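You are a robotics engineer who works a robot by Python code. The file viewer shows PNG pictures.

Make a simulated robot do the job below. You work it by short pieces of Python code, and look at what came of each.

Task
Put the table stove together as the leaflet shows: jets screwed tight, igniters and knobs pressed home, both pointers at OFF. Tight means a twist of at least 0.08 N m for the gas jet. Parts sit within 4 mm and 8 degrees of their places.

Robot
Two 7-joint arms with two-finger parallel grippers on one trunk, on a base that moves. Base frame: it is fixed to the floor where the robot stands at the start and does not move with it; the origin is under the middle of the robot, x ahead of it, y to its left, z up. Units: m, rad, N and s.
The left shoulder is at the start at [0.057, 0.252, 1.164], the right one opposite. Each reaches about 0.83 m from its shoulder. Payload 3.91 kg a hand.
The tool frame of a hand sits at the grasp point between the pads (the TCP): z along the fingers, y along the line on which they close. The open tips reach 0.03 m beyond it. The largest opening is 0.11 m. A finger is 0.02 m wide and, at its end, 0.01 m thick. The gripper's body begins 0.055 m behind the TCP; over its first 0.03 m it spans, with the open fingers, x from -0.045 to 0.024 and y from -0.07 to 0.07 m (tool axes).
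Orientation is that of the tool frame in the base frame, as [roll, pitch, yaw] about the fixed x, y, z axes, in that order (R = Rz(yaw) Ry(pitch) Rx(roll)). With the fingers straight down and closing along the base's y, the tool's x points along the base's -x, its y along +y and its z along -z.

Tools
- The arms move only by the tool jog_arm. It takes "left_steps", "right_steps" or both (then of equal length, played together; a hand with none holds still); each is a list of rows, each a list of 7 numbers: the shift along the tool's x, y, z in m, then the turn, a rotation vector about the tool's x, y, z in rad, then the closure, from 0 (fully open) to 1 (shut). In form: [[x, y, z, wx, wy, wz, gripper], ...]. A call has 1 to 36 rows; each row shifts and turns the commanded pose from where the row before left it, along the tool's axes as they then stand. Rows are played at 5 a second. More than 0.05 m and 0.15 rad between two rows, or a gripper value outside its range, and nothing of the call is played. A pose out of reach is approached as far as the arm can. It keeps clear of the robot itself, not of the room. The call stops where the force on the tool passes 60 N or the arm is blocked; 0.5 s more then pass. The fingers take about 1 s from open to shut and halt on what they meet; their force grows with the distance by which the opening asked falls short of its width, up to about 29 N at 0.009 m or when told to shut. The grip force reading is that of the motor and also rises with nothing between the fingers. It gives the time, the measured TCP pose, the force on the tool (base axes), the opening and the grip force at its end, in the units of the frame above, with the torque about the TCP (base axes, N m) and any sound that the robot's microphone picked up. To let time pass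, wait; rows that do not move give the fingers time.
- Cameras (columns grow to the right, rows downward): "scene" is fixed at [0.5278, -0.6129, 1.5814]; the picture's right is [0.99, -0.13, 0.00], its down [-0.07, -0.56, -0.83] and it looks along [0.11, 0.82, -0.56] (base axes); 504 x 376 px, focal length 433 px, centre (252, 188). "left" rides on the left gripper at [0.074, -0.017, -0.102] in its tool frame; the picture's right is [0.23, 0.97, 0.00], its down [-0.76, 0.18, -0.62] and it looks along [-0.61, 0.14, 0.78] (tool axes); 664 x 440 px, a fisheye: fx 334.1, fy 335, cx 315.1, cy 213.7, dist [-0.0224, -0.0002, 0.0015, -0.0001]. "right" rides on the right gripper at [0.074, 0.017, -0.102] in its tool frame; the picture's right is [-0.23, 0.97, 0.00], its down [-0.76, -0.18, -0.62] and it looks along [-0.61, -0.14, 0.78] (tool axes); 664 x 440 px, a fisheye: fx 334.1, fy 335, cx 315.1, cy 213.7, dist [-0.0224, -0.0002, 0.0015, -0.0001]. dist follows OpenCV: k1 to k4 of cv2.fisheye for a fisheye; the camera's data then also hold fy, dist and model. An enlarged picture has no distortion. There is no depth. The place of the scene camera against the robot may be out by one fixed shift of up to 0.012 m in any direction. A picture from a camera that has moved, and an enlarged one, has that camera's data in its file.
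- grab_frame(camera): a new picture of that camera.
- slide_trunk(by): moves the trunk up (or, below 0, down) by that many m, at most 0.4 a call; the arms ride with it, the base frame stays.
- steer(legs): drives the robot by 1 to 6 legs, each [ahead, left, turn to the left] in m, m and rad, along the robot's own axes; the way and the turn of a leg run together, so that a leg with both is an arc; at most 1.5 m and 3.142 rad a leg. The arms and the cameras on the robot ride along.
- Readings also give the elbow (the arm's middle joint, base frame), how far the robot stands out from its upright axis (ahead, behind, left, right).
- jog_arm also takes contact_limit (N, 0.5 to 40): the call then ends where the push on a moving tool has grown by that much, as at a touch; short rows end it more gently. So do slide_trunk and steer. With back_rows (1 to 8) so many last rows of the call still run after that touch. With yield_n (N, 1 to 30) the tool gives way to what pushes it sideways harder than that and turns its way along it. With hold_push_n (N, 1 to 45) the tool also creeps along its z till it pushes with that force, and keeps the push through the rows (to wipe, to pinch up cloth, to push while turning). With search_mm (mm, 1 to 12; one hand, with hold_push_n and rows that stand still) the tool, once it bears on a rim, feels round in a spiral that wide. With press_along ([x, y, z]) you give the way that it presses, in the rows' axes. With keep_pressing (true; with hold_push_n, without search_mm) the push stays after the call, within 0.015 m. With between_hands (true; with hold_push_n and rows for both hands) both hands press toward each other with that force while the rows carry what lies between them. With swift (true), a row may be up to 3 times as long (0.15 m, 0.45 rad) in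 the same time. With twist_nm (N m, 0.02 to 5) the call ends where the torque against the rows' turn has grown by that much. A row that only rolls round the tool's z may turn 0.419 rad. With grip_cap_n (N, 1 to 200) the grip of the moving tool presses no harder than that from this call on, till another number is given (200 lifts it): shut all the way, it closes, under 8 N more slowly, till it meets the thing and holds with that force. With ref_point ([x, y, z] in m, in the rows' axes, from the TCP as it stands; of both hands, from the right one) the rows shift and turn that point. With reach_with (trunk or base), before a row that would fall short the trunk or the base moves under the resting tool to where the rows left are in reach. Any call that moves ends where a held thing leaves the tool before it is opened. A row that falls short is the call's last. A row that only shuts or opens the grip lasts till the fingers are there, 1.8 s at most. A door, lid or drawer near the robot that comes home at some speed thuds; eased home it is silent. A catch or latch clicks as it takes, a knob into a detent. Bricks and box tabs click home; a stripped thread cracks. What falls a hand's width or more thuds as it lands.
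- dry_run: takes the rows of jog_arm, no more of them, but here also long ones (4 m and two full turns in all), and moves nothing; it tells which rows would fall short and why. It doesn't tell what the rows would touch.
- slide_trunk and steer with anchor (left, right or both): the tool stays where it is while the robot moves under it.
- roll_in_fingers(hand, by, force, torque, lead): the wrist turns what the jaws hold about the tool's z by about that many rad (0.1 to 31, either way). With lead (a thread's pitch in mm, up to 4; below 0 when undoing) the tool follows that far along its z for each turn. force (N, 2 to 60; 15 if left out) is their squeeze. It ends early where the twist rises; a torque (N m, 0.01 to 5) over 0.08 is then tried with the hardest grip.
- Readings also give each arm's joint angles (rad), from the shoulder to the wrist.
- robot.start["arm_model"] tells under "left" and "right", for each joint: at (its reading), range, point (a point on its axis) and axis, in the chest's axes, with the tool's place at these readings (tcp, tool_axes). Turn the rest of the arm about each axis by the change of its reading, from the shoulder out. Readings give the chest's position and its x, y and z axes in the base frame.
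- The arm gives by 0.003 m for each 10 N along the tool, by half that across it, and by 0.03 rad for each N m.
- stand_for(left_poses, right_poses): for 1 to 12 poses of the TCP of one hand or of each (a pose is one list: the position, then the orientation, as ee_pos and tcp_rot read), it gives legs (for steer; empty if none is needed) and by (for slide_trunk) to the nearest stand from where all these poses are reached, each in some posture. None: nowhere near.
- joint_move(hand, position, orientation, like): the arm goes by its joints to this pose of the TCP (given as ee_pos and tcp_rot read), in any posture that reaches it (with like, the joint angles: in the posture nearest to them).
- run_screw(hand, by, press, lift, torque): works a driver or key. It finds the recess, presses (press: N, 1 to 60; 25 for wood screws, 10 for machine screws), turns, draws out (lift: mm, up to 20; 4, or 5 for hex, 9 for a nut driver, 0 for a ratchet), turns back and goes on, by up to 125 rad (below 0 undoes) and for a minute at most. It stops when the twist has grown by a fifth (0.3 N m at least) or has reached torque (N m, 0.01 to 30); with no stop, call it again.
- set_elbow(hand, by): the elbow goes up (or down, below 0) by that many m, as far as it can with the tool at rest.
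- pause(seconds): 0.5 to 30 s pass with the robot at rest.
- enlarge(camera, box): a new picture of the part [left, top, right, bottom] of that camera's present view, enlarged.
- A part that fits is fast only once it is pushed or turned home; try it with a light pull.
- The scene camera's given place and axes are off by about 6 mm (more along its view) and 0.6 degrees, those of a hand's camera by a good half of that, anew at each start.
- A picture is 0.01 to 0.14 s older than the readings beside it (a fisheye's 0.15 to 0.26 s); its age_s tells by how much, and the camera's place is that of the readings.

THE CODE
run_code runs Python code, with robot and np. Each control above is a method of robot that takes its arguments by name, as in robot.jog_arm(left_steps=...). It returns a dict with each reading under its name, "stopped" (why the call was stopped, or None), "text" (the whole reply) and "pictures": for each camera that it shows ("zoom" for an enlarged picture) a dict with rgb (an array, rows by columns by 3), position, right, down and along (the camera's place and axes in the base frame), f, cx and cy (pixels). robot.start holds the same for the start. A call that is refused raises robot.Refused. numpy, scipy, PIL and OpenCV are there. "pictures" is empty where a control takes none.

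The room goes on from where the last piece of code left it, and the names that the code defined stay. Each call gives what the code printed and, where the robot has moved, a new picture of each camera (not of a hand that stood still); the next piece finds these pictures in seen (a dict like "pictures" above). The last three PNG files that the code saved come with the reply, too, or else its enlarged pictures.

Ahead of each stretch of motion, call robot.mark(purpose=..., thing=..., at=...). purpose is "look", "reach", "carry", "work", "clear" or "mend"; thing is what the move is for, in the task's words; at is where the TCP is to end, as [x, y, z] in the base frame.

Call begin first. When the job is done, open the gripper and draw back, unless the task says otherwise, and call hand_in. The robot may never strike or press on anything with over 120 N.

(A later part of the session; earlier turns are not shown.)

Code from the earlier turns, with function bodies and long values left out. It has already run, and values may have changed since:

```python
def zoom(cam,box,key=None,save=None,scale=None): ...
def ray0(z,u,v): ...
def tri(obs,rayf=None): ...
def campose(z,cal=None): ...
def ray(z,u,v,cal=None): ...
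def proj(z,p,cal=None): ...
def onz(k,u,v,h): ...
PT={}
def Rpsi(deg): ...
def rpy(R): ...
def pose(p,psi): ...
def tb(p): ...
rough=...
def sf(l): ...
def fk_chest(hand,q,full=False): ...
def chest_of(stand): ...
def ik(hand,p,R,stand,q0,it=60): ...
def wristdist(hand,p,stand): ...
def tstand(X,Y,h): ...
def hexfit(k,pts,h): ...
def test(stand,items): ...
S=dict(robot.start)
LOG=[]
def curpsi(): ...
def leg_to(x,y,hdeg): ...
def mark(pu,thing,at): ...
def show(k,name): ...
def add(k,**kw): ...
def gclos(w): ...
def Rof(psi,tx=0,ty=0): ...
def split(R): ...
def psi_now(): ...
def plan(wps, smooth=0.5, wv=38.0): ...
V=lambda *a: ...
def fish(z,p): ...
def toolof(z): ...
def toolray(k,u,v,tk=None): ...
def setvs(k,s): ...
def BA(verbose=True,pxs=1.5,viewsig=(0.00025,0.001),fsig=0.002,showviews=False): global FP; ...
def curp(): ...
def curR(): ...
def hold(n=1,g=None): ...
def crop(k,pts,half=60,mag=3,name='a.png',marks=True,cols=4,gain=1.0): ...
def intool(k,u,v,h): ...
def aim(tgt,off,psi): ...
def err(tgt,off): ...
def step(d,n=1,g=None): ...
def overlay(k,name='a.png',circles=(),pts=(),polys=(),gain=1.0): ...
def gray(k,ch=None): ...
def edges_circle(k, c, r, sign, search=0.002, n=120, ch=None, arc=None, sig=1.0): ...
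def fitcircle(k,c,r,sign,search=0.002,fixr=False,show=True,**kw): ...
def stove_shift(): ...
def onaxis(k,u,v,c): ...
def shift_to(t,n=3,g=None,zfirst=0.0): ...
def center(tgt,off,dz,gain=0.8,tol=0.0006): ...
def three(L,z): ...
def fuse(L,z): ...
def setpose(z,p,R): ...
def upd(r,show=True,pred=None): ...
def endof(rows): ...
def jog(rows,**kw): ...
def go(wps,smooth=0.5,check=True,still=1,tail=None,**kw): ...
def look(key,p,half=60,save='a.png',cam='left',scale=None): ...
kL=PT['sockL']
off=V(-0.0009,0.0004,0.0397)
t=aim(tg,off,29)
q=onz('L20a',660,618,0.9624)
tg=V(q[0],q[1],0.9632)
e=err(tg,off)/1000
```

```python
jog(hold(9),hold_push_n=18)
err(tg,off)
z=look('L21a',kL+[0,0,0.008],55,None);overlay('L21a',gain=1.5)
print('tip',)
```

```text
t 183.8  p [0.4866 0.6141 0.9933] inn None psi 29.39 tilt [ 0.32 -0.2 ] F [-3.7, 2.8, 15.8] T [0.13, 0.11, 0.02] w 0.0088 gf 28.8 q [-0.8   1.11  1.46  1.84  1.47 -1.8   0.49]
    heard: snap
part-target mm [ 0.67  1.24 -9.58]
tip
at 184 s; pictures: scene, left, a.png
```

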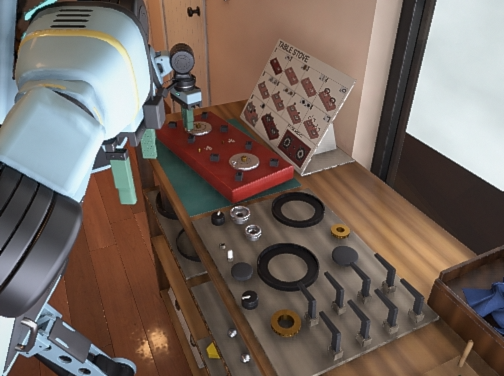

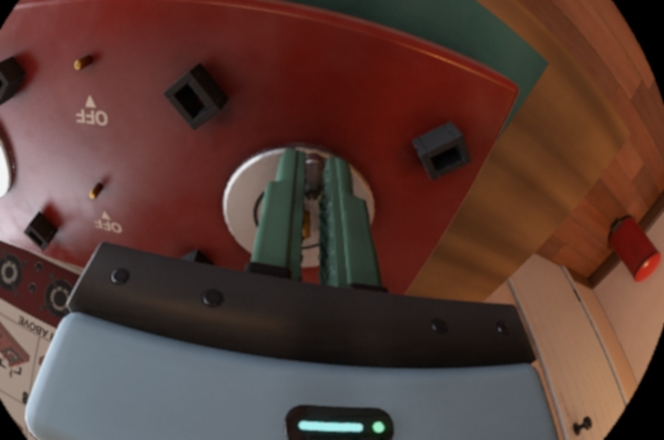

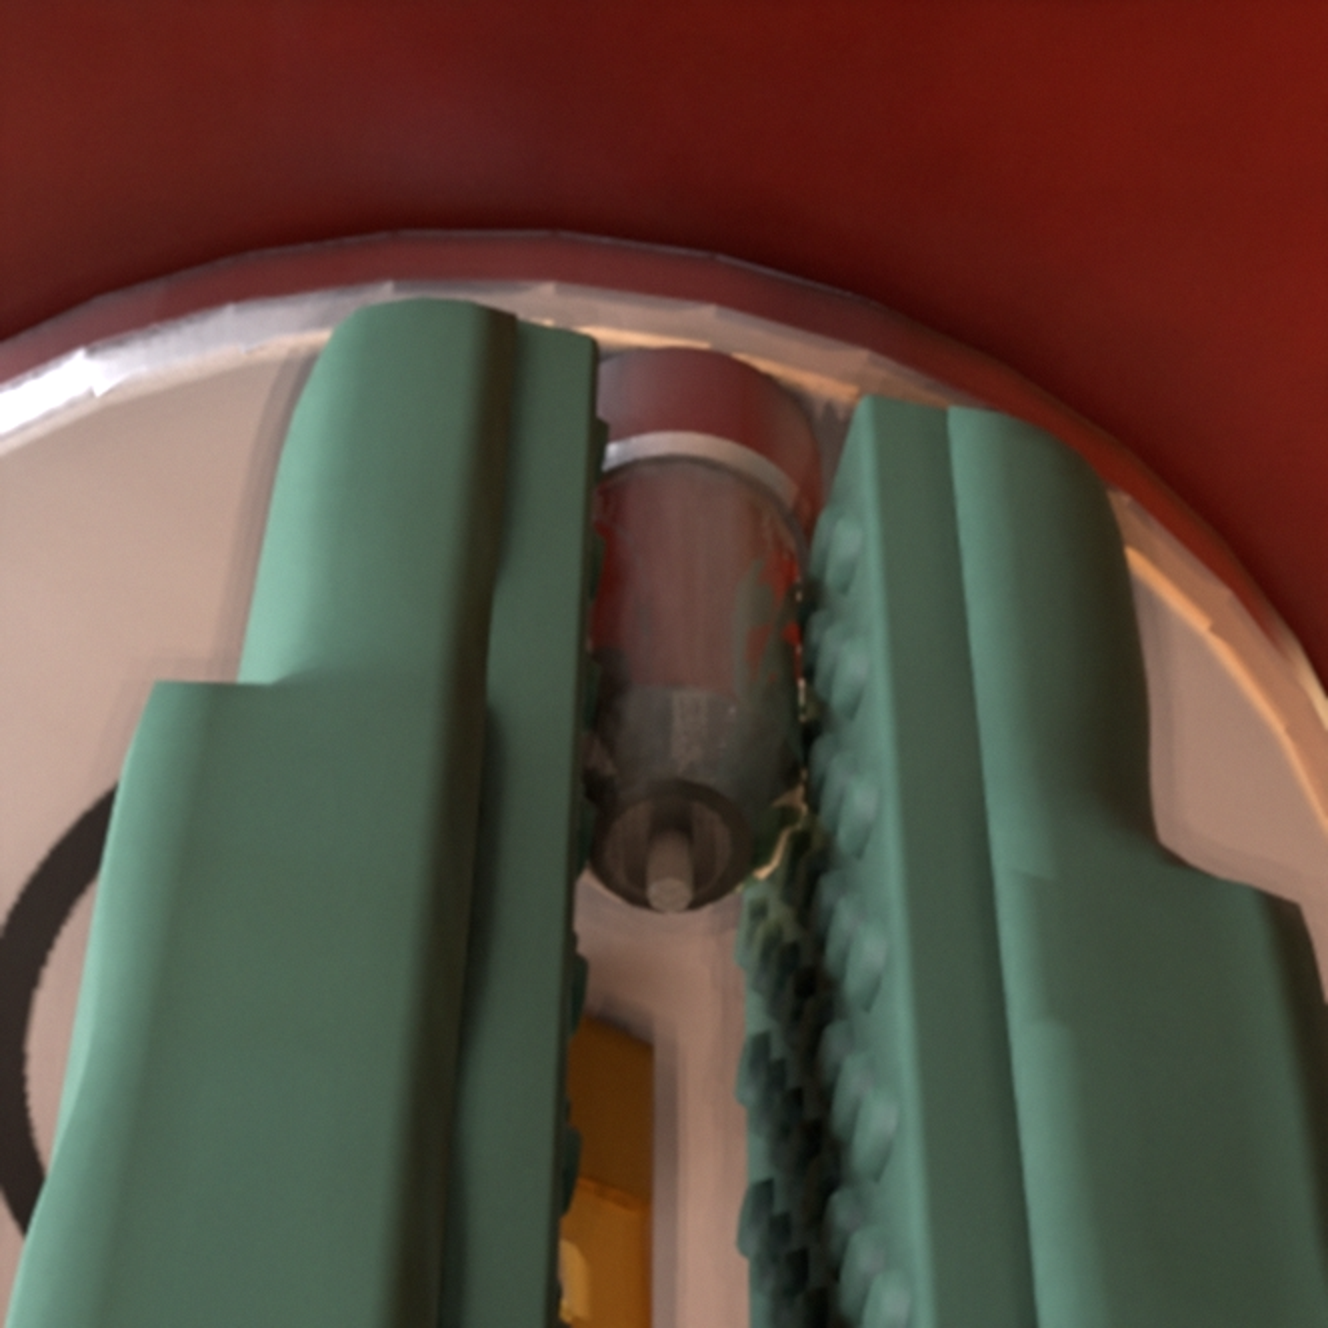

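```python
jog(step([0,0,0.003],2)+hold(3))
```

```text
t 184.9  p [0.4864 0.6142 0.9933] inn None psi 29.42 tilt [ 0.21 -0.22] F [-1.1, 1.8, 10.3] T [0.09, 0.03, 0.03] w 0.0088 gf 29.0 q [-0.8   1.1   1.46  1.84  1.47 -1.8   0.49]
at 185 s; pictures: scene
```

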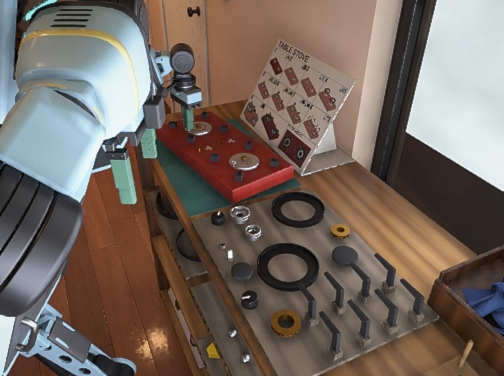

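```python
jog(step([0,0,0.0058],2)+hold(3))
```

```text
t 186.0  p [0.4857 0.6141 0.9937] inn None psi 29.46 tilt [-0.08 -0.05] F [0.4, -2.1, -5.9] T [-0.01, 0.03, 0.02] w 0.0088 gf 29.2 q [-0.8   1.1   1.46  1.84  1.48 -1.81  0.49]
at 186 s; pictures: scene
```

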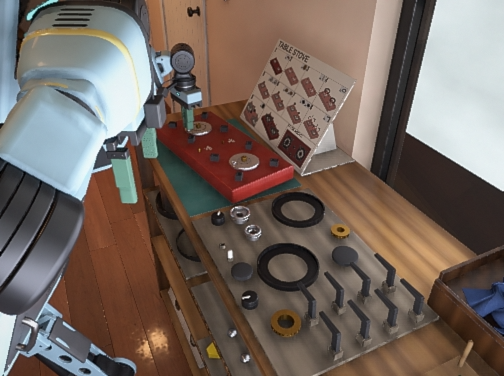

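```python
def release(w,n=2):
    return jog(hold(n,gclos(w)))
mark('clear','igniter',curp()+[0,0,0.04])
release(0.024,1)
iB=PT['ignB'];p0=curp()
mark('reach','igniter',[iB[0],iB[1],0.9485])
go([dict(p=V(p0[0],p0[1],1.03),v=0.12),dict(p=V(p0[0],p0[1]-0.04,1.05),tilt=(0,0)),dict(p=V(iB[0],iB[1]+0.05,1.04),psi=10),dict(p=V(iB[0],iB[1],1.01)),dict(p=V(iB[0],iB[1],0.972),v=0.1)],still=3)
z=look('L22a',iB-[0,0,0.005],55,None)
overlay('L22a',pts=[PT['ignB']],circles=[(PT['ignB']-[0,0,0.0215],0.007),(PT['ignB']-[0,0,0.006],0.005)])
zoom('scene',[160,100,244,163],'tmp','b.png');
```

```text
t 187.0  p [0.4857 0.6141 0.9938] inn [0.1 0.  0.3] psi 29.47 tilt [ 0.01 -0.16] F [-0.3, 0.3, -0.1] T [0.01, -0.02, 0.05] w 0.0236 gf 0.1 q [-0.8   1.1   1.46  1.84  1.47 -1.81  0.49]
t 191.7  p [0.5679 0.0785 0.9743] inn [-1.3  0.3  2.4] psi 9.99 tilt [-0.32  0.07] F [1.3, -0.3, 0.0] T [0.02, 0.0, 0.01] w 0.0236 gf 0.1 q [-0.91  2.47  1.34  2.12  1.68 -1.4   1.77]
at 192 s; pictures: scene, left, a.png, b.png
```

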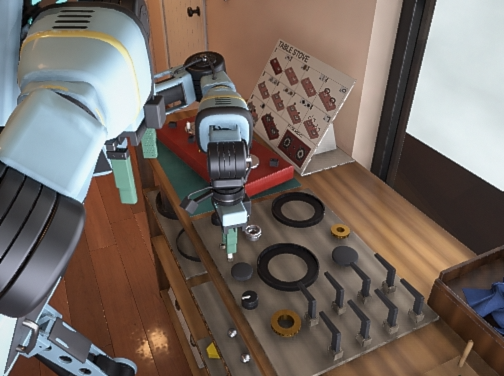

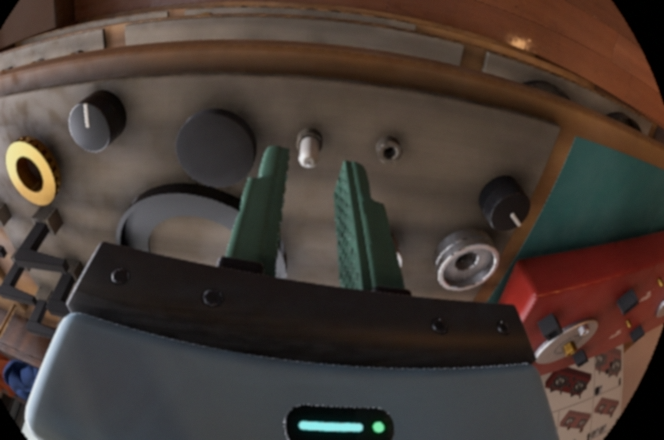

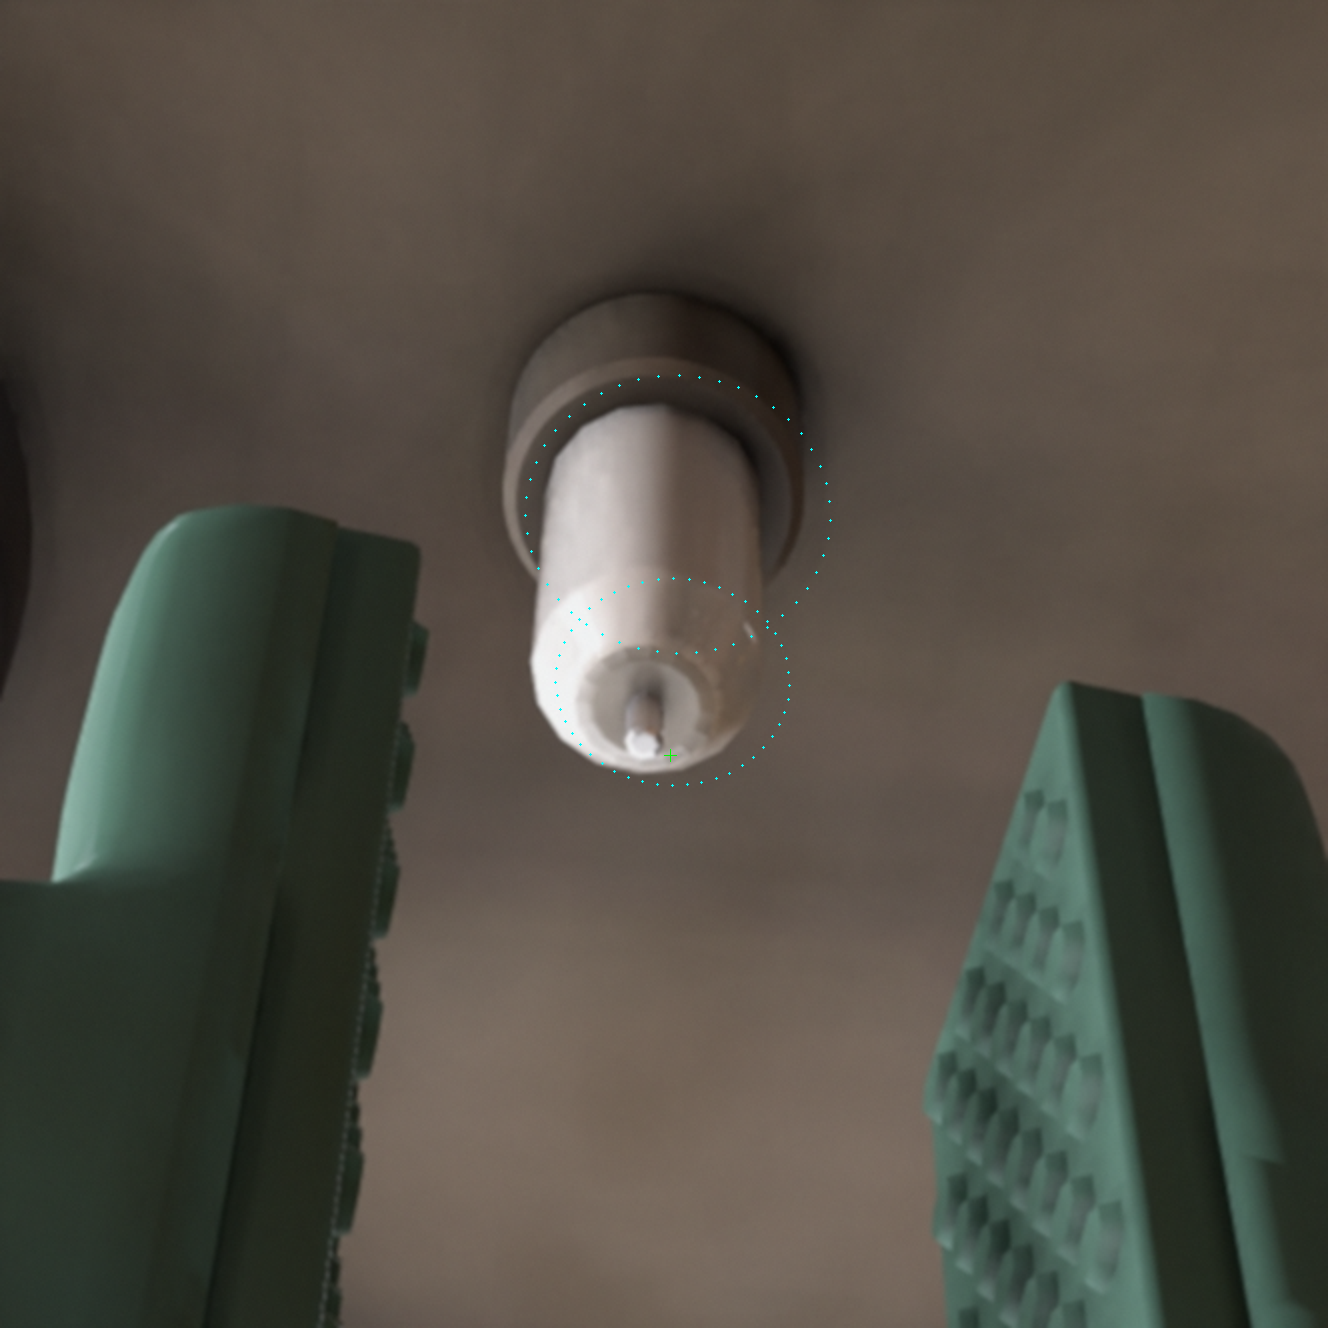

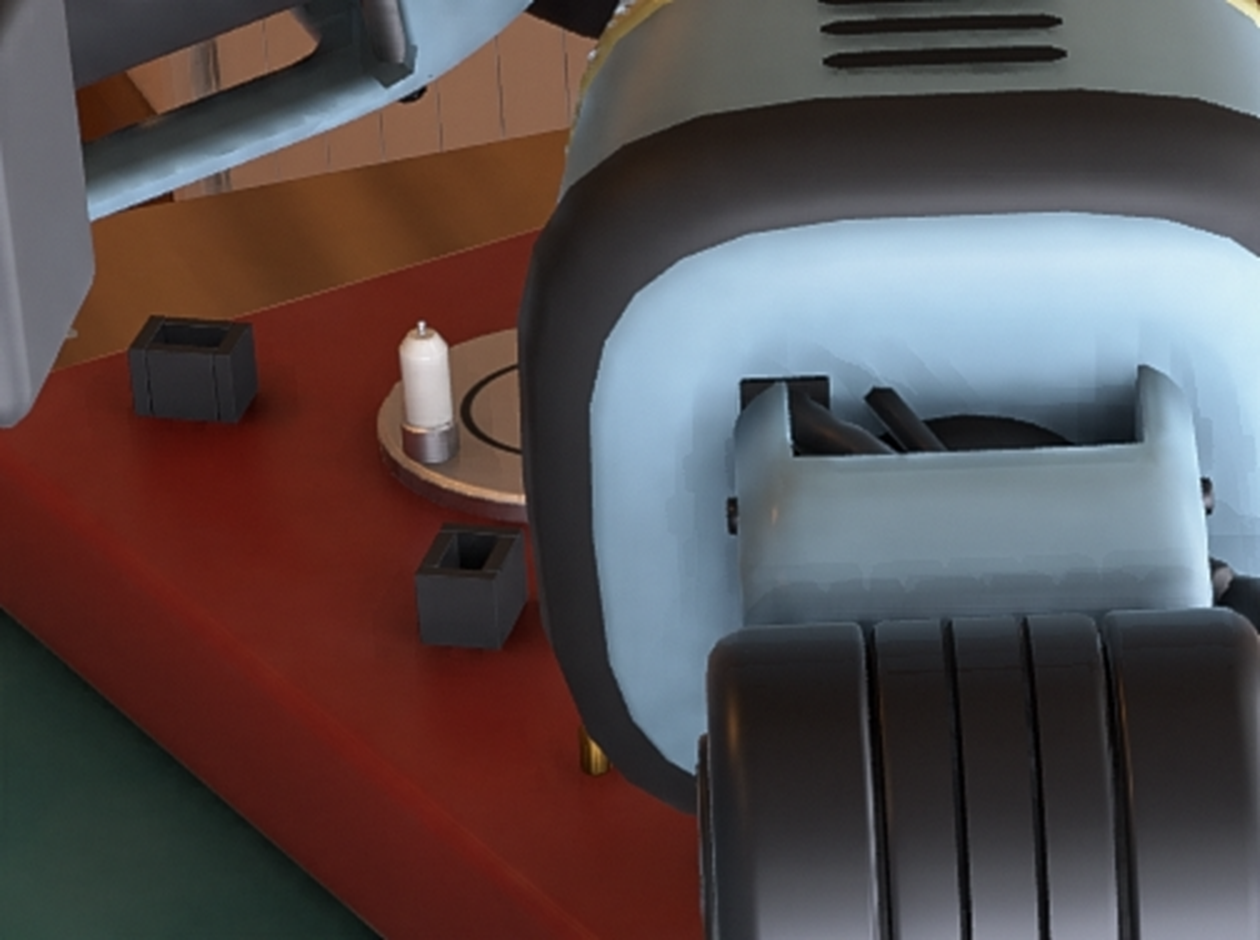

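```python
look('L22b',PT['knobB_in'],50,None);look('L22c',PT['crownL'],55,None);look('L22d',rough['capS'],70,None);look('L22e',PT['baseL'],55,None)
q=onz('L22a',644,743,PT['ignB'][2]);add('L22a',ignB=(644,743))
t=V(q[0],q[1],0.9487)-curR()@V(0,0.0003,0)
jog(shift_to(t)+hold(1,gclos(0.018))+hold(2,1.0))
zg=curp()[2];print(curR().T@(q-curp()))
kS=PT['sockS'];p0=curp();off=V(0,0.0003,zg-0.9075)
t=aim(kS,off,29)
mark('carry','igniter',t-[0,0,0.008])
go([dict(p=p0+[0,0,0.015],v=0.05),dict(p=V(p0[0],p0[1],1.0),v=0.15),dict(p=V(p0[0],p0[1]+0.06,1.05),tilt=(0,0)),dict(p=V(t[0],t[1]-0.03,1.05),psi=29),dict(p=t+[0,0,0.025],v=0.12),dict(p=t+[0,0,0.010],v=0.05)],still=3)
z=look('L23a',kS+[0,0,0.01],55,None);overlay('L23a',gain=1.4)
```

```text
t 193.8  p [0.5696 0.0765 0.9497] inn [ 0.6 -0.2  1.4] psi 9.98 tilt [-0.35  0.03] F [-0.9, -0.5, -1.2] T [-0.03, -0.01, 0.02] w 0.0086 gf 29.0 q [-0.97  2.49  1.28  2.1   1.61 -1.34  1.78]
[0.0004 0.0006 0.0126]
t 197.7  p [0.608  0.3937 1.0169] inn [ 0.3 -1.8  1.6] psi 28.83 tilt [ 0.37 -0.16] F [-0.4, 0.0, 0.2] T [-0.01, -0.01, -0.01] w 0.0086 gf 29.1 q [-0.68  1.65  1.22  2.01  1.65 -1.66  1.2 ]
at 198 s; pictures: scene, left, a.png
```

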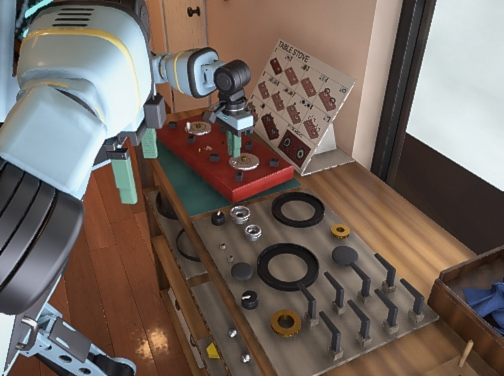

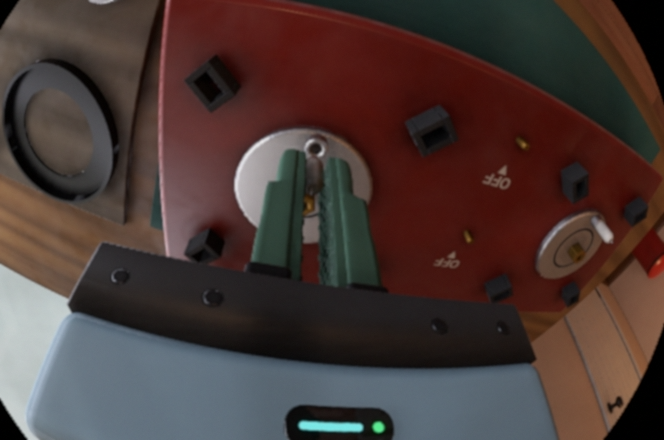

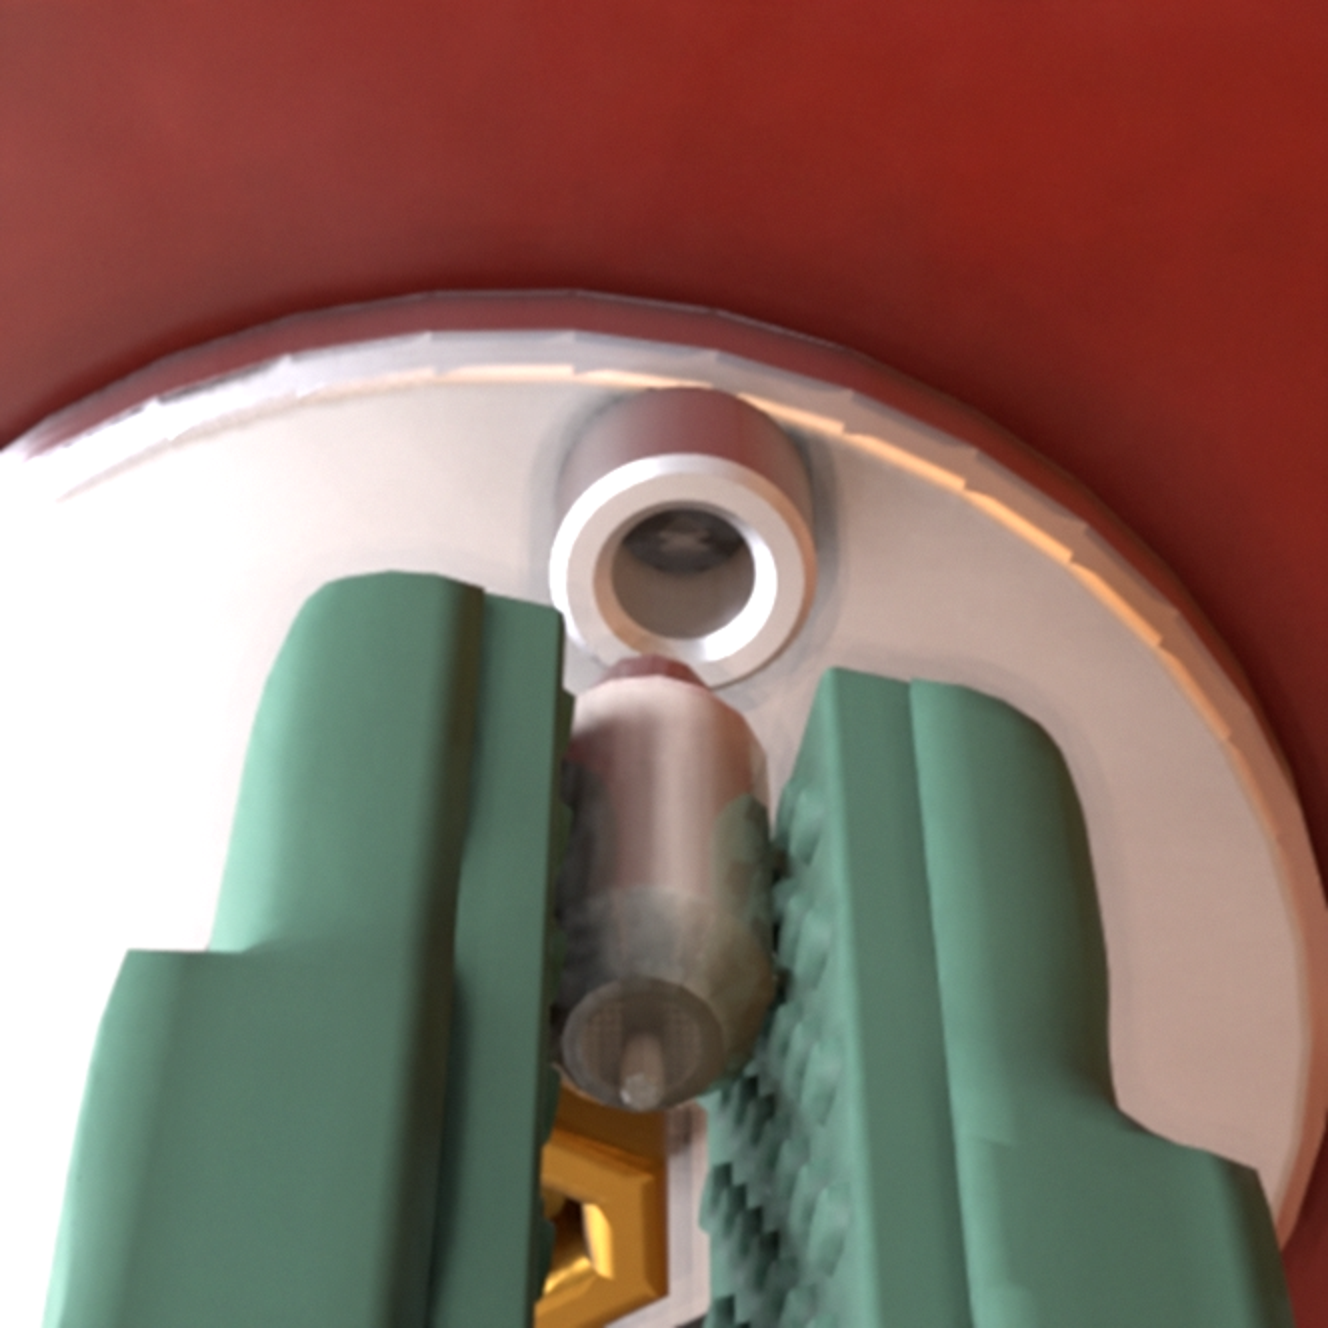

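```python
q=onz('L23a',683,574,0.9624);print(q);add('L23a',sockS=(684,581))
tip=intool('L23a',641,1088,0.0126);print('tip',tip,'body edge',intool('L23a',652,675,0.0341))
off=V(tip[0],tip[1],0.0421);tg=V(q[0],q[1],0.9632);e=err(tg,off)/1000
mark('work','igniter',tg+[0,0,0.033])
jog(step([-e[0],-e[1],-0.004],1)+step([0,0,-(e[2]-0.004)-0.009],8),contact_limit=4)
e=err(tg,off)
```

```text
[0.6074 0.396  0.9624]
tip [0.0004 0.0003 0.0126] body edge [ 0.0054 -0.0005  0.0341]
part-target mm [ 0.25 -1.98 11.62]
t 199.9 STOP p [0.6087 0.396  1.0016] inn None psi 28.81 tilt [ 0.32 -0.21] F [-0.8, -0.4, 0.1] T [-0.01, -0.04, -0.02] w 0.0086 gf 29.2 q [-0.69  1.64  1.19  2.02  1.62 -1.62  1.19]
    stopped in row 8 (left hand): the force on the tool changed by as much as was asked; the commanded pose now lies on the row's line, as far along as the tool got
part-target mm [ 0.92  0.28 -3.73]
at 200 s; pictures: scene, left
```

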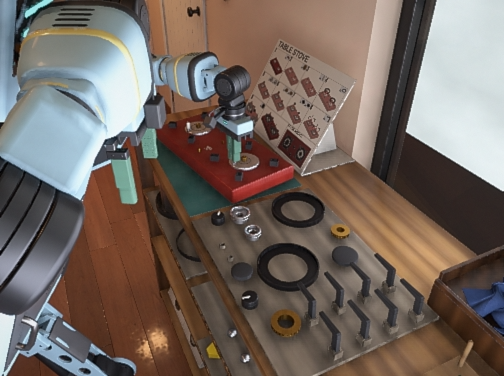

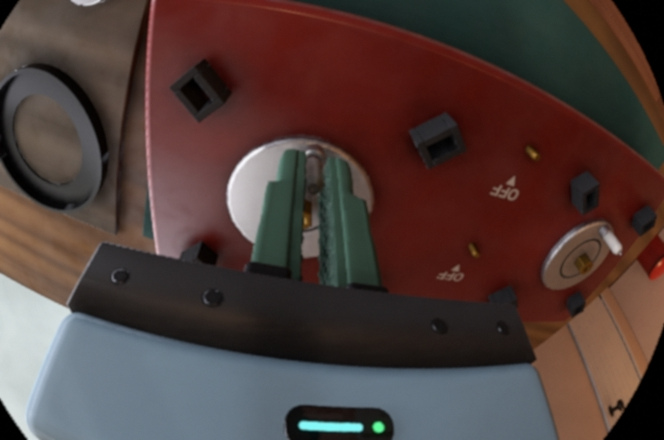

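```python
r=jog(hold(9),hold_push_n=18)
e=err(tg,off)
z=look('L24a',kS+[0,0,0.008],55,None);overlay('L24a',gain=1.3)
if 'snap' in r['text']:
    F=S['left_ft_force'][2]
    jog(step([0,0,(F+4)/2800],3)+hold(3))
```

```text
t 201.9  p [0.6081 0.3952 0.9959] inn None psi 28.74 tilt [ 0.56 -0.39] F [-0.8, 2.4, 17.6] T [0.06, 0.06, -0.01] w 0.0086 gf 29.2 q [-0.7   1.64  1.18  2.02  1.61 -1.61  1.19]
    heard: snap
part-target mm [ 0.5  -0.38 -9.42]
t 203.2  p [0.608  0.3955 0.9986] inn [-0.2  0.5 -7.4] psi 28.77 tilt [ 0.32 -0.13] F [0.1, -0.1, -0.1] T [-0.06, 0.0, -0.02] w 0.0086 gf 29.4 q [-0.69  1.64  1.17  2.02  1.62 -1.61  1.19]
at 203 s; pictures: scene, left, a.png
```

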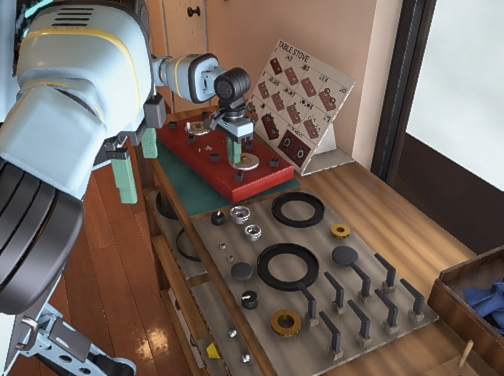

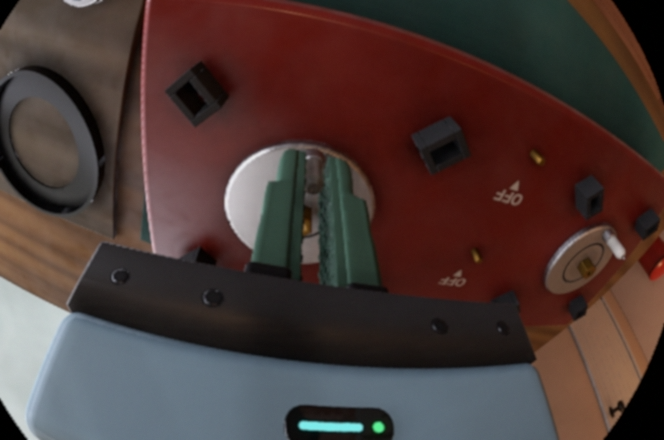

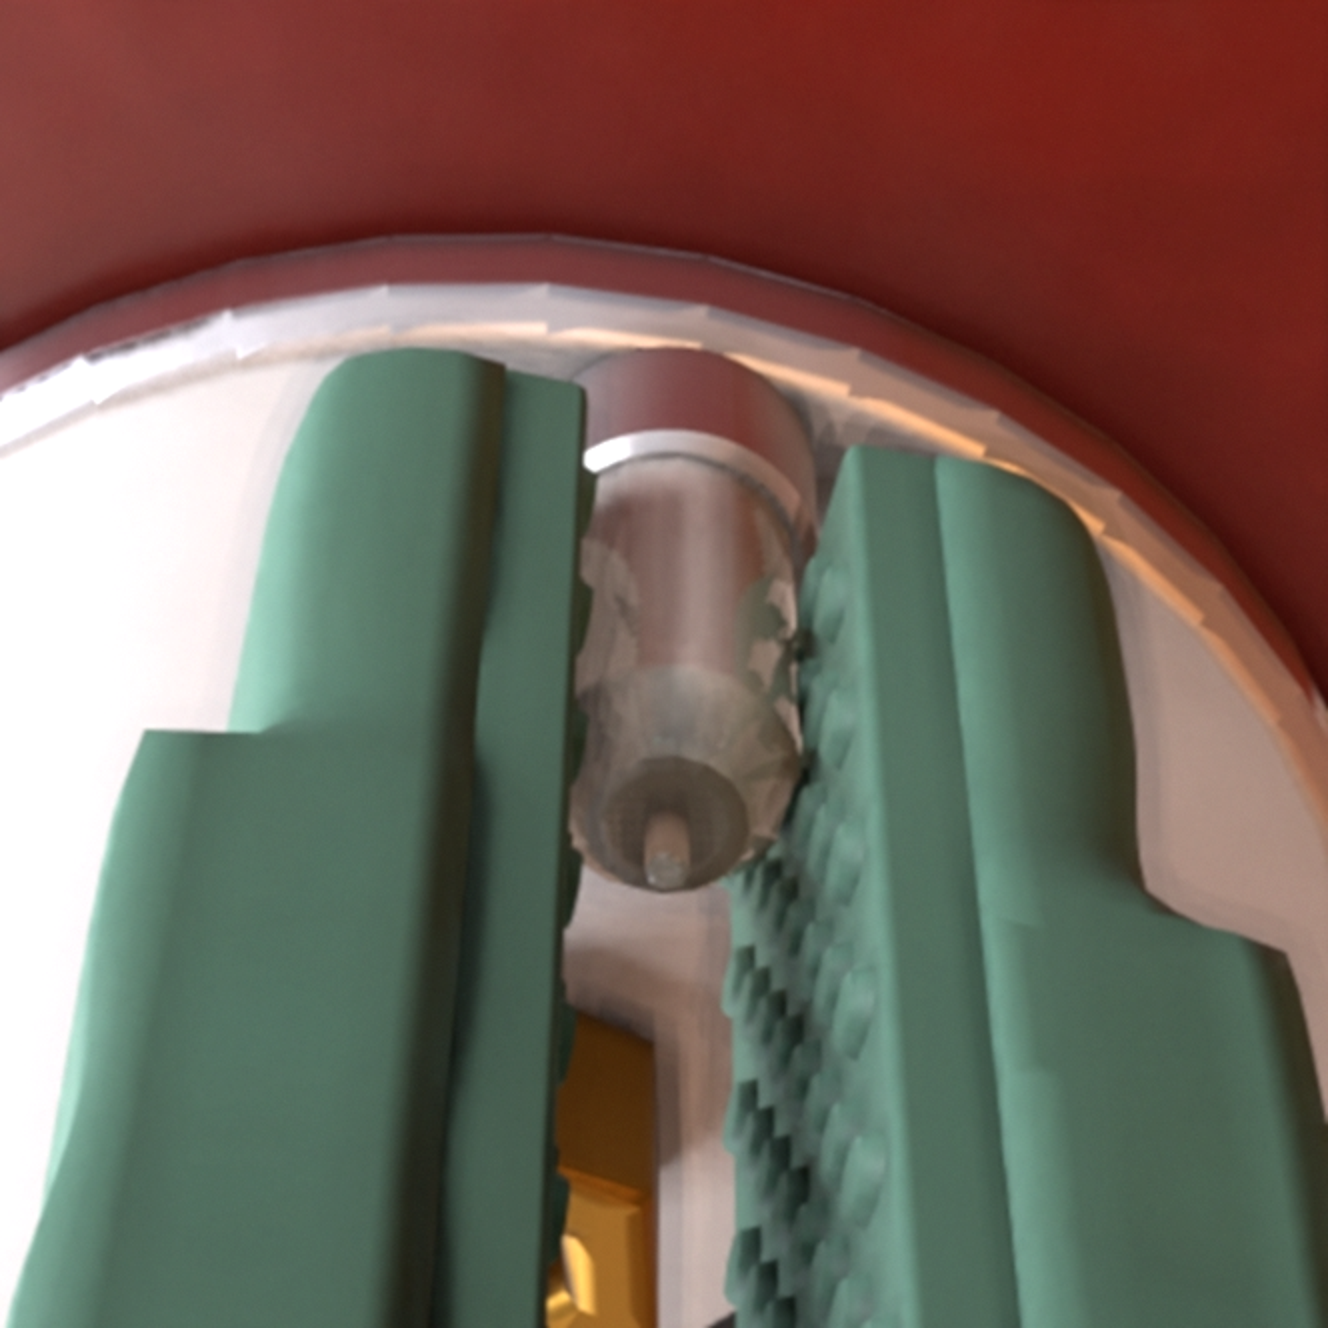

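```python
S['var']=100
jog(step([0,0,0.0014],1)+hold(3))
```

```text
t 204.1  p [0.6083 0.3958 0.9961] inn None psi 28.87 tilt [ 0.47 -0.16] F [0.1, 2.5, -3.6] T [0.09, 0.01, -0.03] w 0.0086 gf 29.5 q [-0.69  1.64  1.17  2.02  1.61 -1.61  1.2 ]
at 204 s; pictures: scene
```

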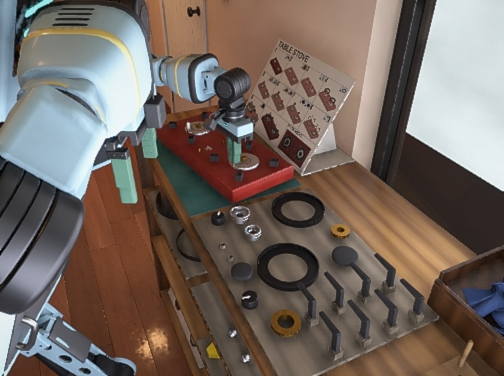

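```python
setvs('L18a',(0.0007,0.001))
BA(['ringL','ringS','sockL','sockS','ignA','ignB','trayBL','baseL','baseS','crownL','crownS','knobA_in','knobB_in','knobA_out','knobB_out','sup0t','sup6t'],viewsig=(0.00055,0.0008))
ZT=0.9077
for k,c0 in [('S8',rough['ring2']),('L1b',rough['ring2']),('R1a',rough['ring2']),('S11',rough['ring1']),('L1c',rough['ring1']),('L0b',rough['ring1'])]:
    c0=V(c0[0]-0.004,c0[1],ZT+0.001)
    try: fitcircle(k,c0,0.043,-1,0.008)
    except Exception as ex: print(k,ex)
```

```text
scene [-3.18  3.17  0.7  -6.25  0.13 -7.35] sd [1.2 1.3 2.5 1.1 1.  1.1]
left [ 0.76 -4.03 -2.47  1.98 -0.58 -2.58] sd [0.3 0.5 0.6 1.6 1.  0.9]
right [ 0.92  0.75 -2.97  2.97  0.93 -2.83] sd [1.2 1.5 1.5 2.7 2.2 1.9]
FP [ 9.97  0.91 -0.35  0.21  0.04] fscale [ 0.0005 -0.0015  0.0002] cost 174.4 583
ignA [0.5552 0.1206 0.937 ] [0.3 0.3 0.7] [('S1', [0.1, -0.2]), ('L0a', [-0.5, 0.3]), ('R0a', [-0.4, 0.6]), ('R1a', [-0.2, 0.5]), ('L2a', [0.1, -0.2]), ('L2b', [0.1, -0.0]), ('L3a', [0.0, -0.1]), ('S16', [0.1, -0.3]), ('L16a', [0.0, -0.0])]
ignB [0.5692 0.0779 0.9372] [0.4 0.4 0.6] [('S2', [0.2, -0.0]), ('L0a', [-0.8, 0.5]), ('R0a', [0.1, 1.1]), ('R1a', [0.5, 0.9]), ('L2b', [-0.1, -0.1]), ('S16', [0.2, -0.0]), ('L4b', [0.2, -0.3]), ('L11a', [0.1, -0.2]), ('L22a', [0.0, 0.0])]
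knobA_in [0.5516 0.2133 0.9282] [0.4 0.4 0.7] [('S1', [0.2, -0.3]), ('L0a', [-0.2, -0.5]), ('L1c', [-0.1, 0.4]), ('R1a', [-0.1, -0.4])]
knobB_in [ 0.5962 -0.0487  0.9283] [0.5 0.5 0.7] [('S5', [0.2, -0.1]), ('L0b', [0.2, -0.2]), ('R0a', [0.2, -0.2]), ('L1c', [0.2, 0.3]), ('R1a', [-0.1, -0.2]), ('L2c', [-0.2, -0.3])]
sockS [0.6076 0.3956 0.9632] [0.3 0.3 0.7] [('S3', [0.2, 0.1]), ('L0c', [-0.0, -0.0]), ('L1a', [0.5, -0.1]), ('L12a', [-0.0, -0.0]), ('L13a', [0.0, -0.0]), ('L23a', [-0.0, 0.0])]
sockL [0.4864 0.6143 0.9631] [0.3 0.3 0.7] [('S4', [0.2, 0.2]), ('L0c', [0.8, 0.2]), ('L1d', [-0.0, -0.3]), ('L2d', [-0.8, 0.4]), ('L6a', [0.1, 0.0]), ('L7a', [0.1, -0.0]), ('L10d', [-0.1, 0.1]), ('L18a', [0.0, -0.0])]
knobB_out [ 0.5821 -0.0513  0.9283] [0.5 0.5 0.7] [('S5', [0.3, 0.0]), ('L0b', [0.7, -0.8]), ('R0a', [0.2, 0.1]), ('L1c', [-0.4, -1.0]), ('R1a', [-0.3, -0.2]), ('L2c', [-0.2, 0.1])]
knobA_out [0.5559 0.2269 0.9282] [0.4 0.4 0.7] [('S1', [0.3, -0.4]), ('L0a', [0.1, -0.5]), ('L1c', [-0.6, 0.1]), ('R1a', [-0.4, -0.4])]
crownL [ 0.6558 -0.1113  0.9234] [0.5 0.6 0.7] [('S12', [0.0, 0.0]), ('L0b', [0.0, -0.7]), ('R0a', [0.1, -0.0]), ('L1c', [-0.0, 0.4]), ('R1a', [-0.4, 0.2]), ('L2c', [0.1, 0.2])]
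baseS [0.6283 0.151  0.9251] [0.4 0.4 0.7] [('S1', [-0.2, -0.0]), ('R0a', [-0.1, -0.8]), ('L1b', [-0.2, 0.4]), ('R1a', [0.9, 0.6])]
sup0t [ 0.6896 -0.0548  0.9625] [0.6 0.6 0.7] [('S6', [-0.2, 0.2]), ('L0b', [0.2, 1.4])]
sup6t [ 0.8294 -0.0898  0.9624] [0.7 0.7 0.7] [('S10', [-0.0, 0.1]), ('L0b', [0.1, 0.2])]
trayBL [0.8046 0.3274 0.9081] [0.6 0.6 0.9] [('S8', [0.2, -0.1]), ('L1b', [-0.0, -0.9]), ('R1a', [0.1, 0.3])]
baseL [0.6051 0.2209 0.9251] [0.4 0.4 0.7] [('L1b', [0.0, 0.4]), ('S1', [-0.5, 0.2]), ('R1a', [0.3, 0.2])]
crownS [0.8321 0.1297 0.9233] [0.6 0.6 0.7] [('L1b', [-0.4, -0.4]), ('S9', [0.1, -0.3])]
ringL [0.5169 0.6314 0.9554] [0.3 0.3 0.7] [('L6a', [-0.1, -0.2]), ('L7a', [-0.1, 0.1]), ('L8a', [0.1, 0.1]), ('S4', [0.1, -0.1]), ('L0c', [-0.2, -0.2]), ('L9a', [-0.0, -0.0]), ('L10a', [0.2, -0.0])]
ringS [0.6381 0.4128 0.9554] [0.3 0.3 0.7] [('S3', [0.4, -0.1]), ('L0c', [-0.4, -1.4]), ('L1a', [-0.2, -0.6]), ('L12a', [0.0, 0.1]), ('L13a', [-0.0, -0.0]), ('L15a', [-0.0, 0.0])]
S8 c [754.24 233.23 908.7 ] r 42.35 inl 65/80 rms 0.07
L1b c [756.55 231.25 908.7 ] r 40.94 inl 53/103 rms 0.12
R1a c [756.17 232.47 908.7 ] r 40.69 inl 57/97 rms 0.12
S11 c [689.71  38.58 908.7 ] r 41.73 inl 79/113 rms 0.11
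L1c c [692.62  38.03 908.7 ] r 41.64 inl 60/77 rms 0.10
L0b c [690.76  35.56 908.7 ] r 41.45 inl 52/64 rms 0.09
at 204 s; pictures: none, as the robot has not moved
```

```python
def Zp(c,z): return V(c[0],c[1],z)
r1=V(0.6898,0.0380,0);r2=V(0.7548,0.2328,0)
def ringm(c,z0=ZT,ri=0.0415,ro=0.066,t=0.003,h=0.014,f=0.002): return [(Zp(c,z0),ri),(Zp(c,z0+f),ri),(Zp(c,z0+f),ro-t),(Zp(c,z0+h),ro-t),(Zp(c,z0+h),ro),(Zp(c,z0),ro)]
overlay('S11','a.png',circles=ringm(r1),gain=2.2);overlay('S8','b.png',circles=ringm(r2),gain=2.2)
for k in ['L6a','L7a','L12a']:
    c=PT['ringL'] if k!='L12a' else PT['ringS']
    try: fitcircle(k,Zp(c,0.9540),0.040,-1,0.003)
    except Exception as ex: print(ex)
```

```text
L6a c [517.07 632.23 954.  ] r 41.82 inl 64/84 rms 0.09
L7a c [515.55 629.77 954.  ] r 40.83 inl 58/61 rms 0.08
L12a c [638.67 412.96 954.  ] r 41.78 inl 53/76 rms 0.08
at 204 s; pictures: a.png, b.png
```

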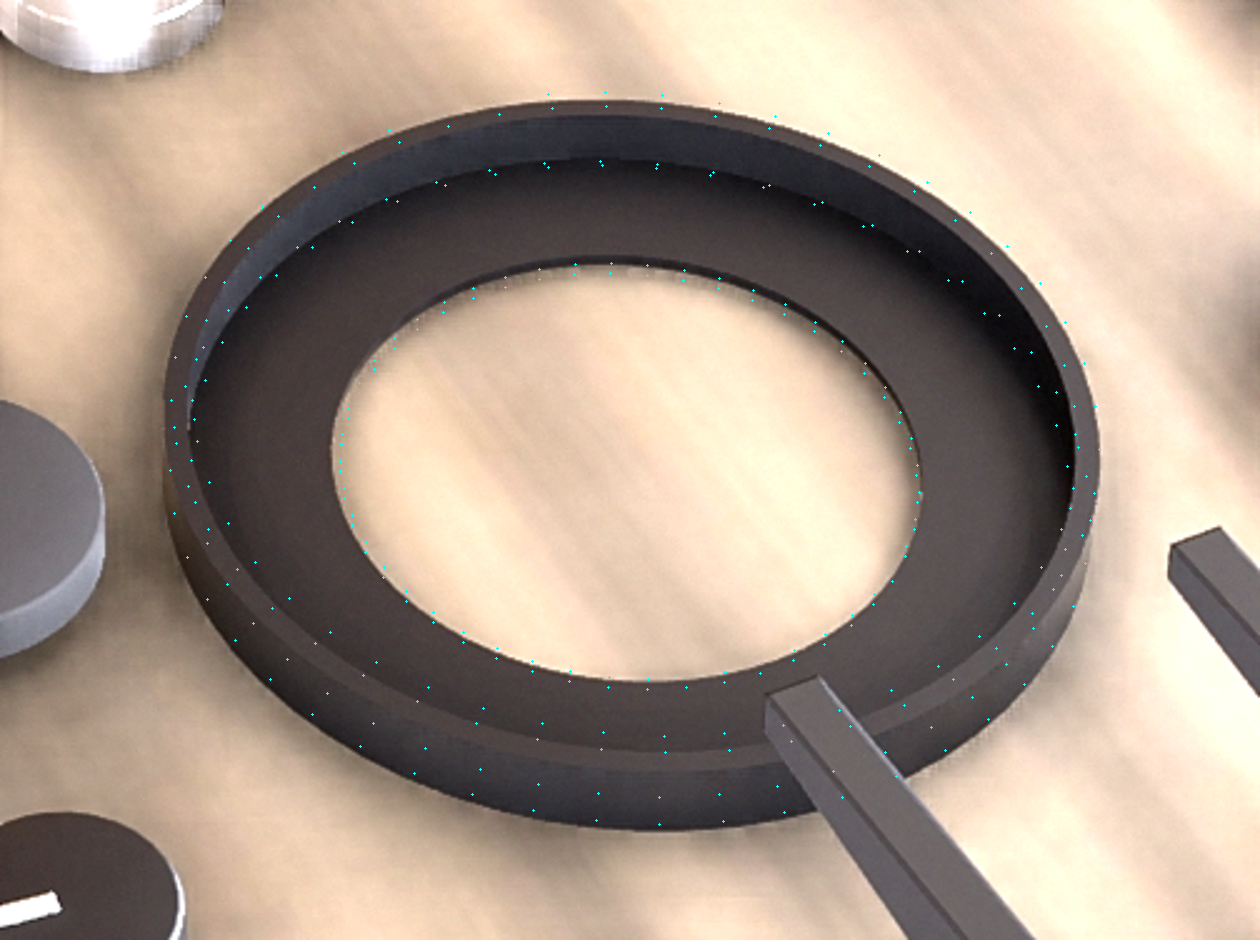

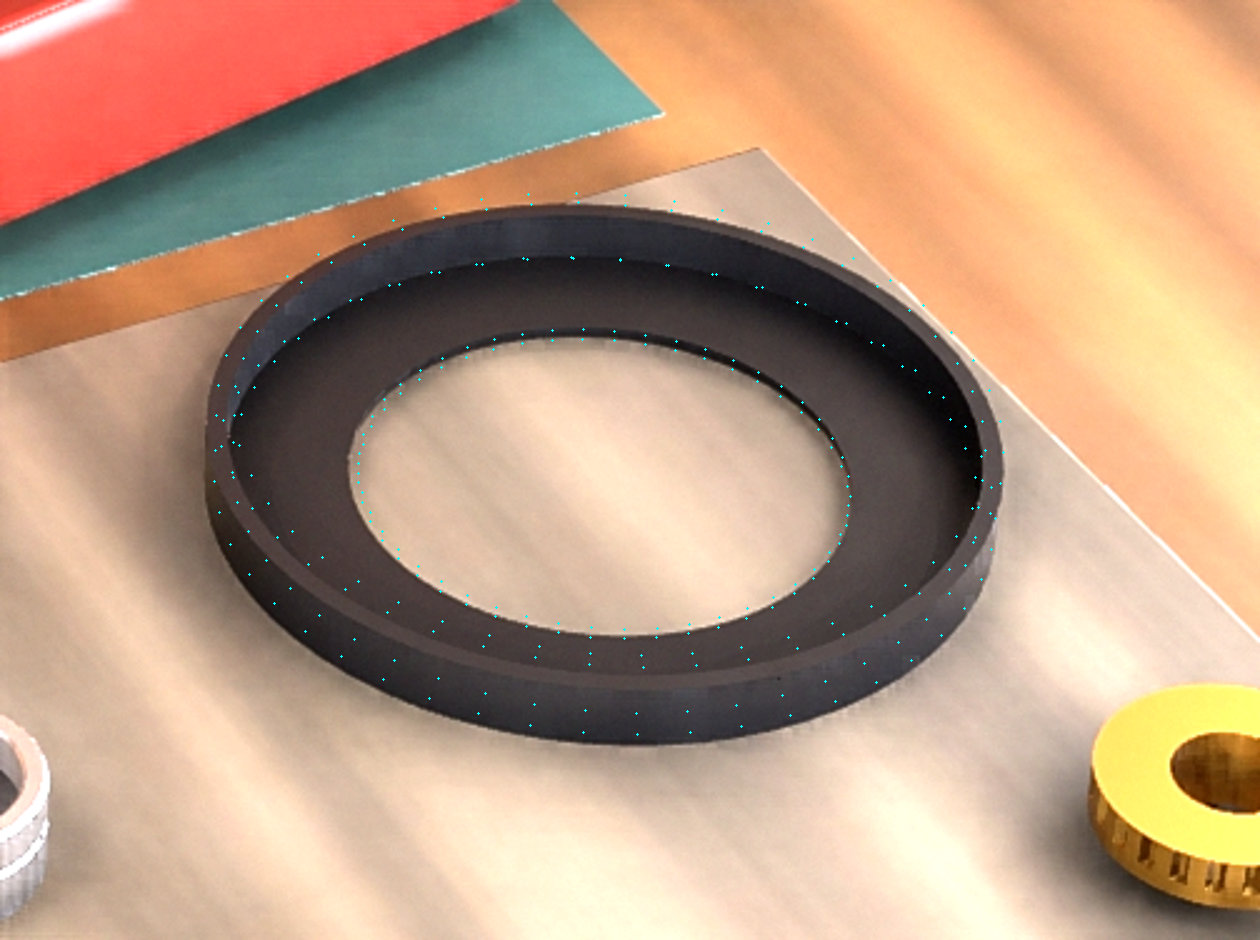

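```python
mark('clear','igniter',curp()+[0,0,0.04])
release(0.022,1)
r2=V(0.7543,0.2325,0);psi=20;u=Rpsi(psi)[:,1]
g2=Zp(r2+0.0652*u,0.9412);p0=curp()
mark('reach','drip ring',g2)
go([dict(p=V(p0[0],p0[1],1.03),v=0.12),dict(p=V(p0[0]+0.03,p0[1]-0.03,1.045),tilt=(0,0)),dict(p=Zp(g2,1.02),psi=psi,w=0.018),dict(p=Zp(g2,0.962),v=0.1)],still=3)
z=look('L25a',Zp(r2,ZT),150,None)
def ringm(c,z0=ZT,ri=0.0423,ro=0.0667,t=0.003,h=0.012,f=0.002): return [(Zp(c,z0),ri),(Zp(c,z0+f),ri),(Zp(c,z0+f),ro-t),(Zp(c,z0+h),ro-t),(Zp(c,z0+h),ro),(Zp(c,z0),ro)]
overlay('L25a',circles=ringm(r2),gain=1.5)
```

```text
t 204.7  p [0.6083 0.3948 0.997 ] inn [-0.1 -1.6  1.5] psi 28.82 tilt [ 0.46 -0.17] F [0.8, -0.2, -0.4] T [-0.01, -0.01, 0.01] w 0.0218 gf 0.1 q [-0.69  1.64  1.17  2.02  1.62 -1.61  1.2 ]
t 207.6  p [0.7331 0.2937 0.9631] inn [ 1.2 -0.1  1.3] psi 20.06 tilt [-0.27 -0.07] F [-0.3, -0.1, -0.1] T [0.01, -0.01, 0.02] w 0.0185 gf 0.0 q [-0.83  2.15  1.1   1.59  1.74 -1.36  1.08]
at 208 s; pictures: scene, left, a.png
```

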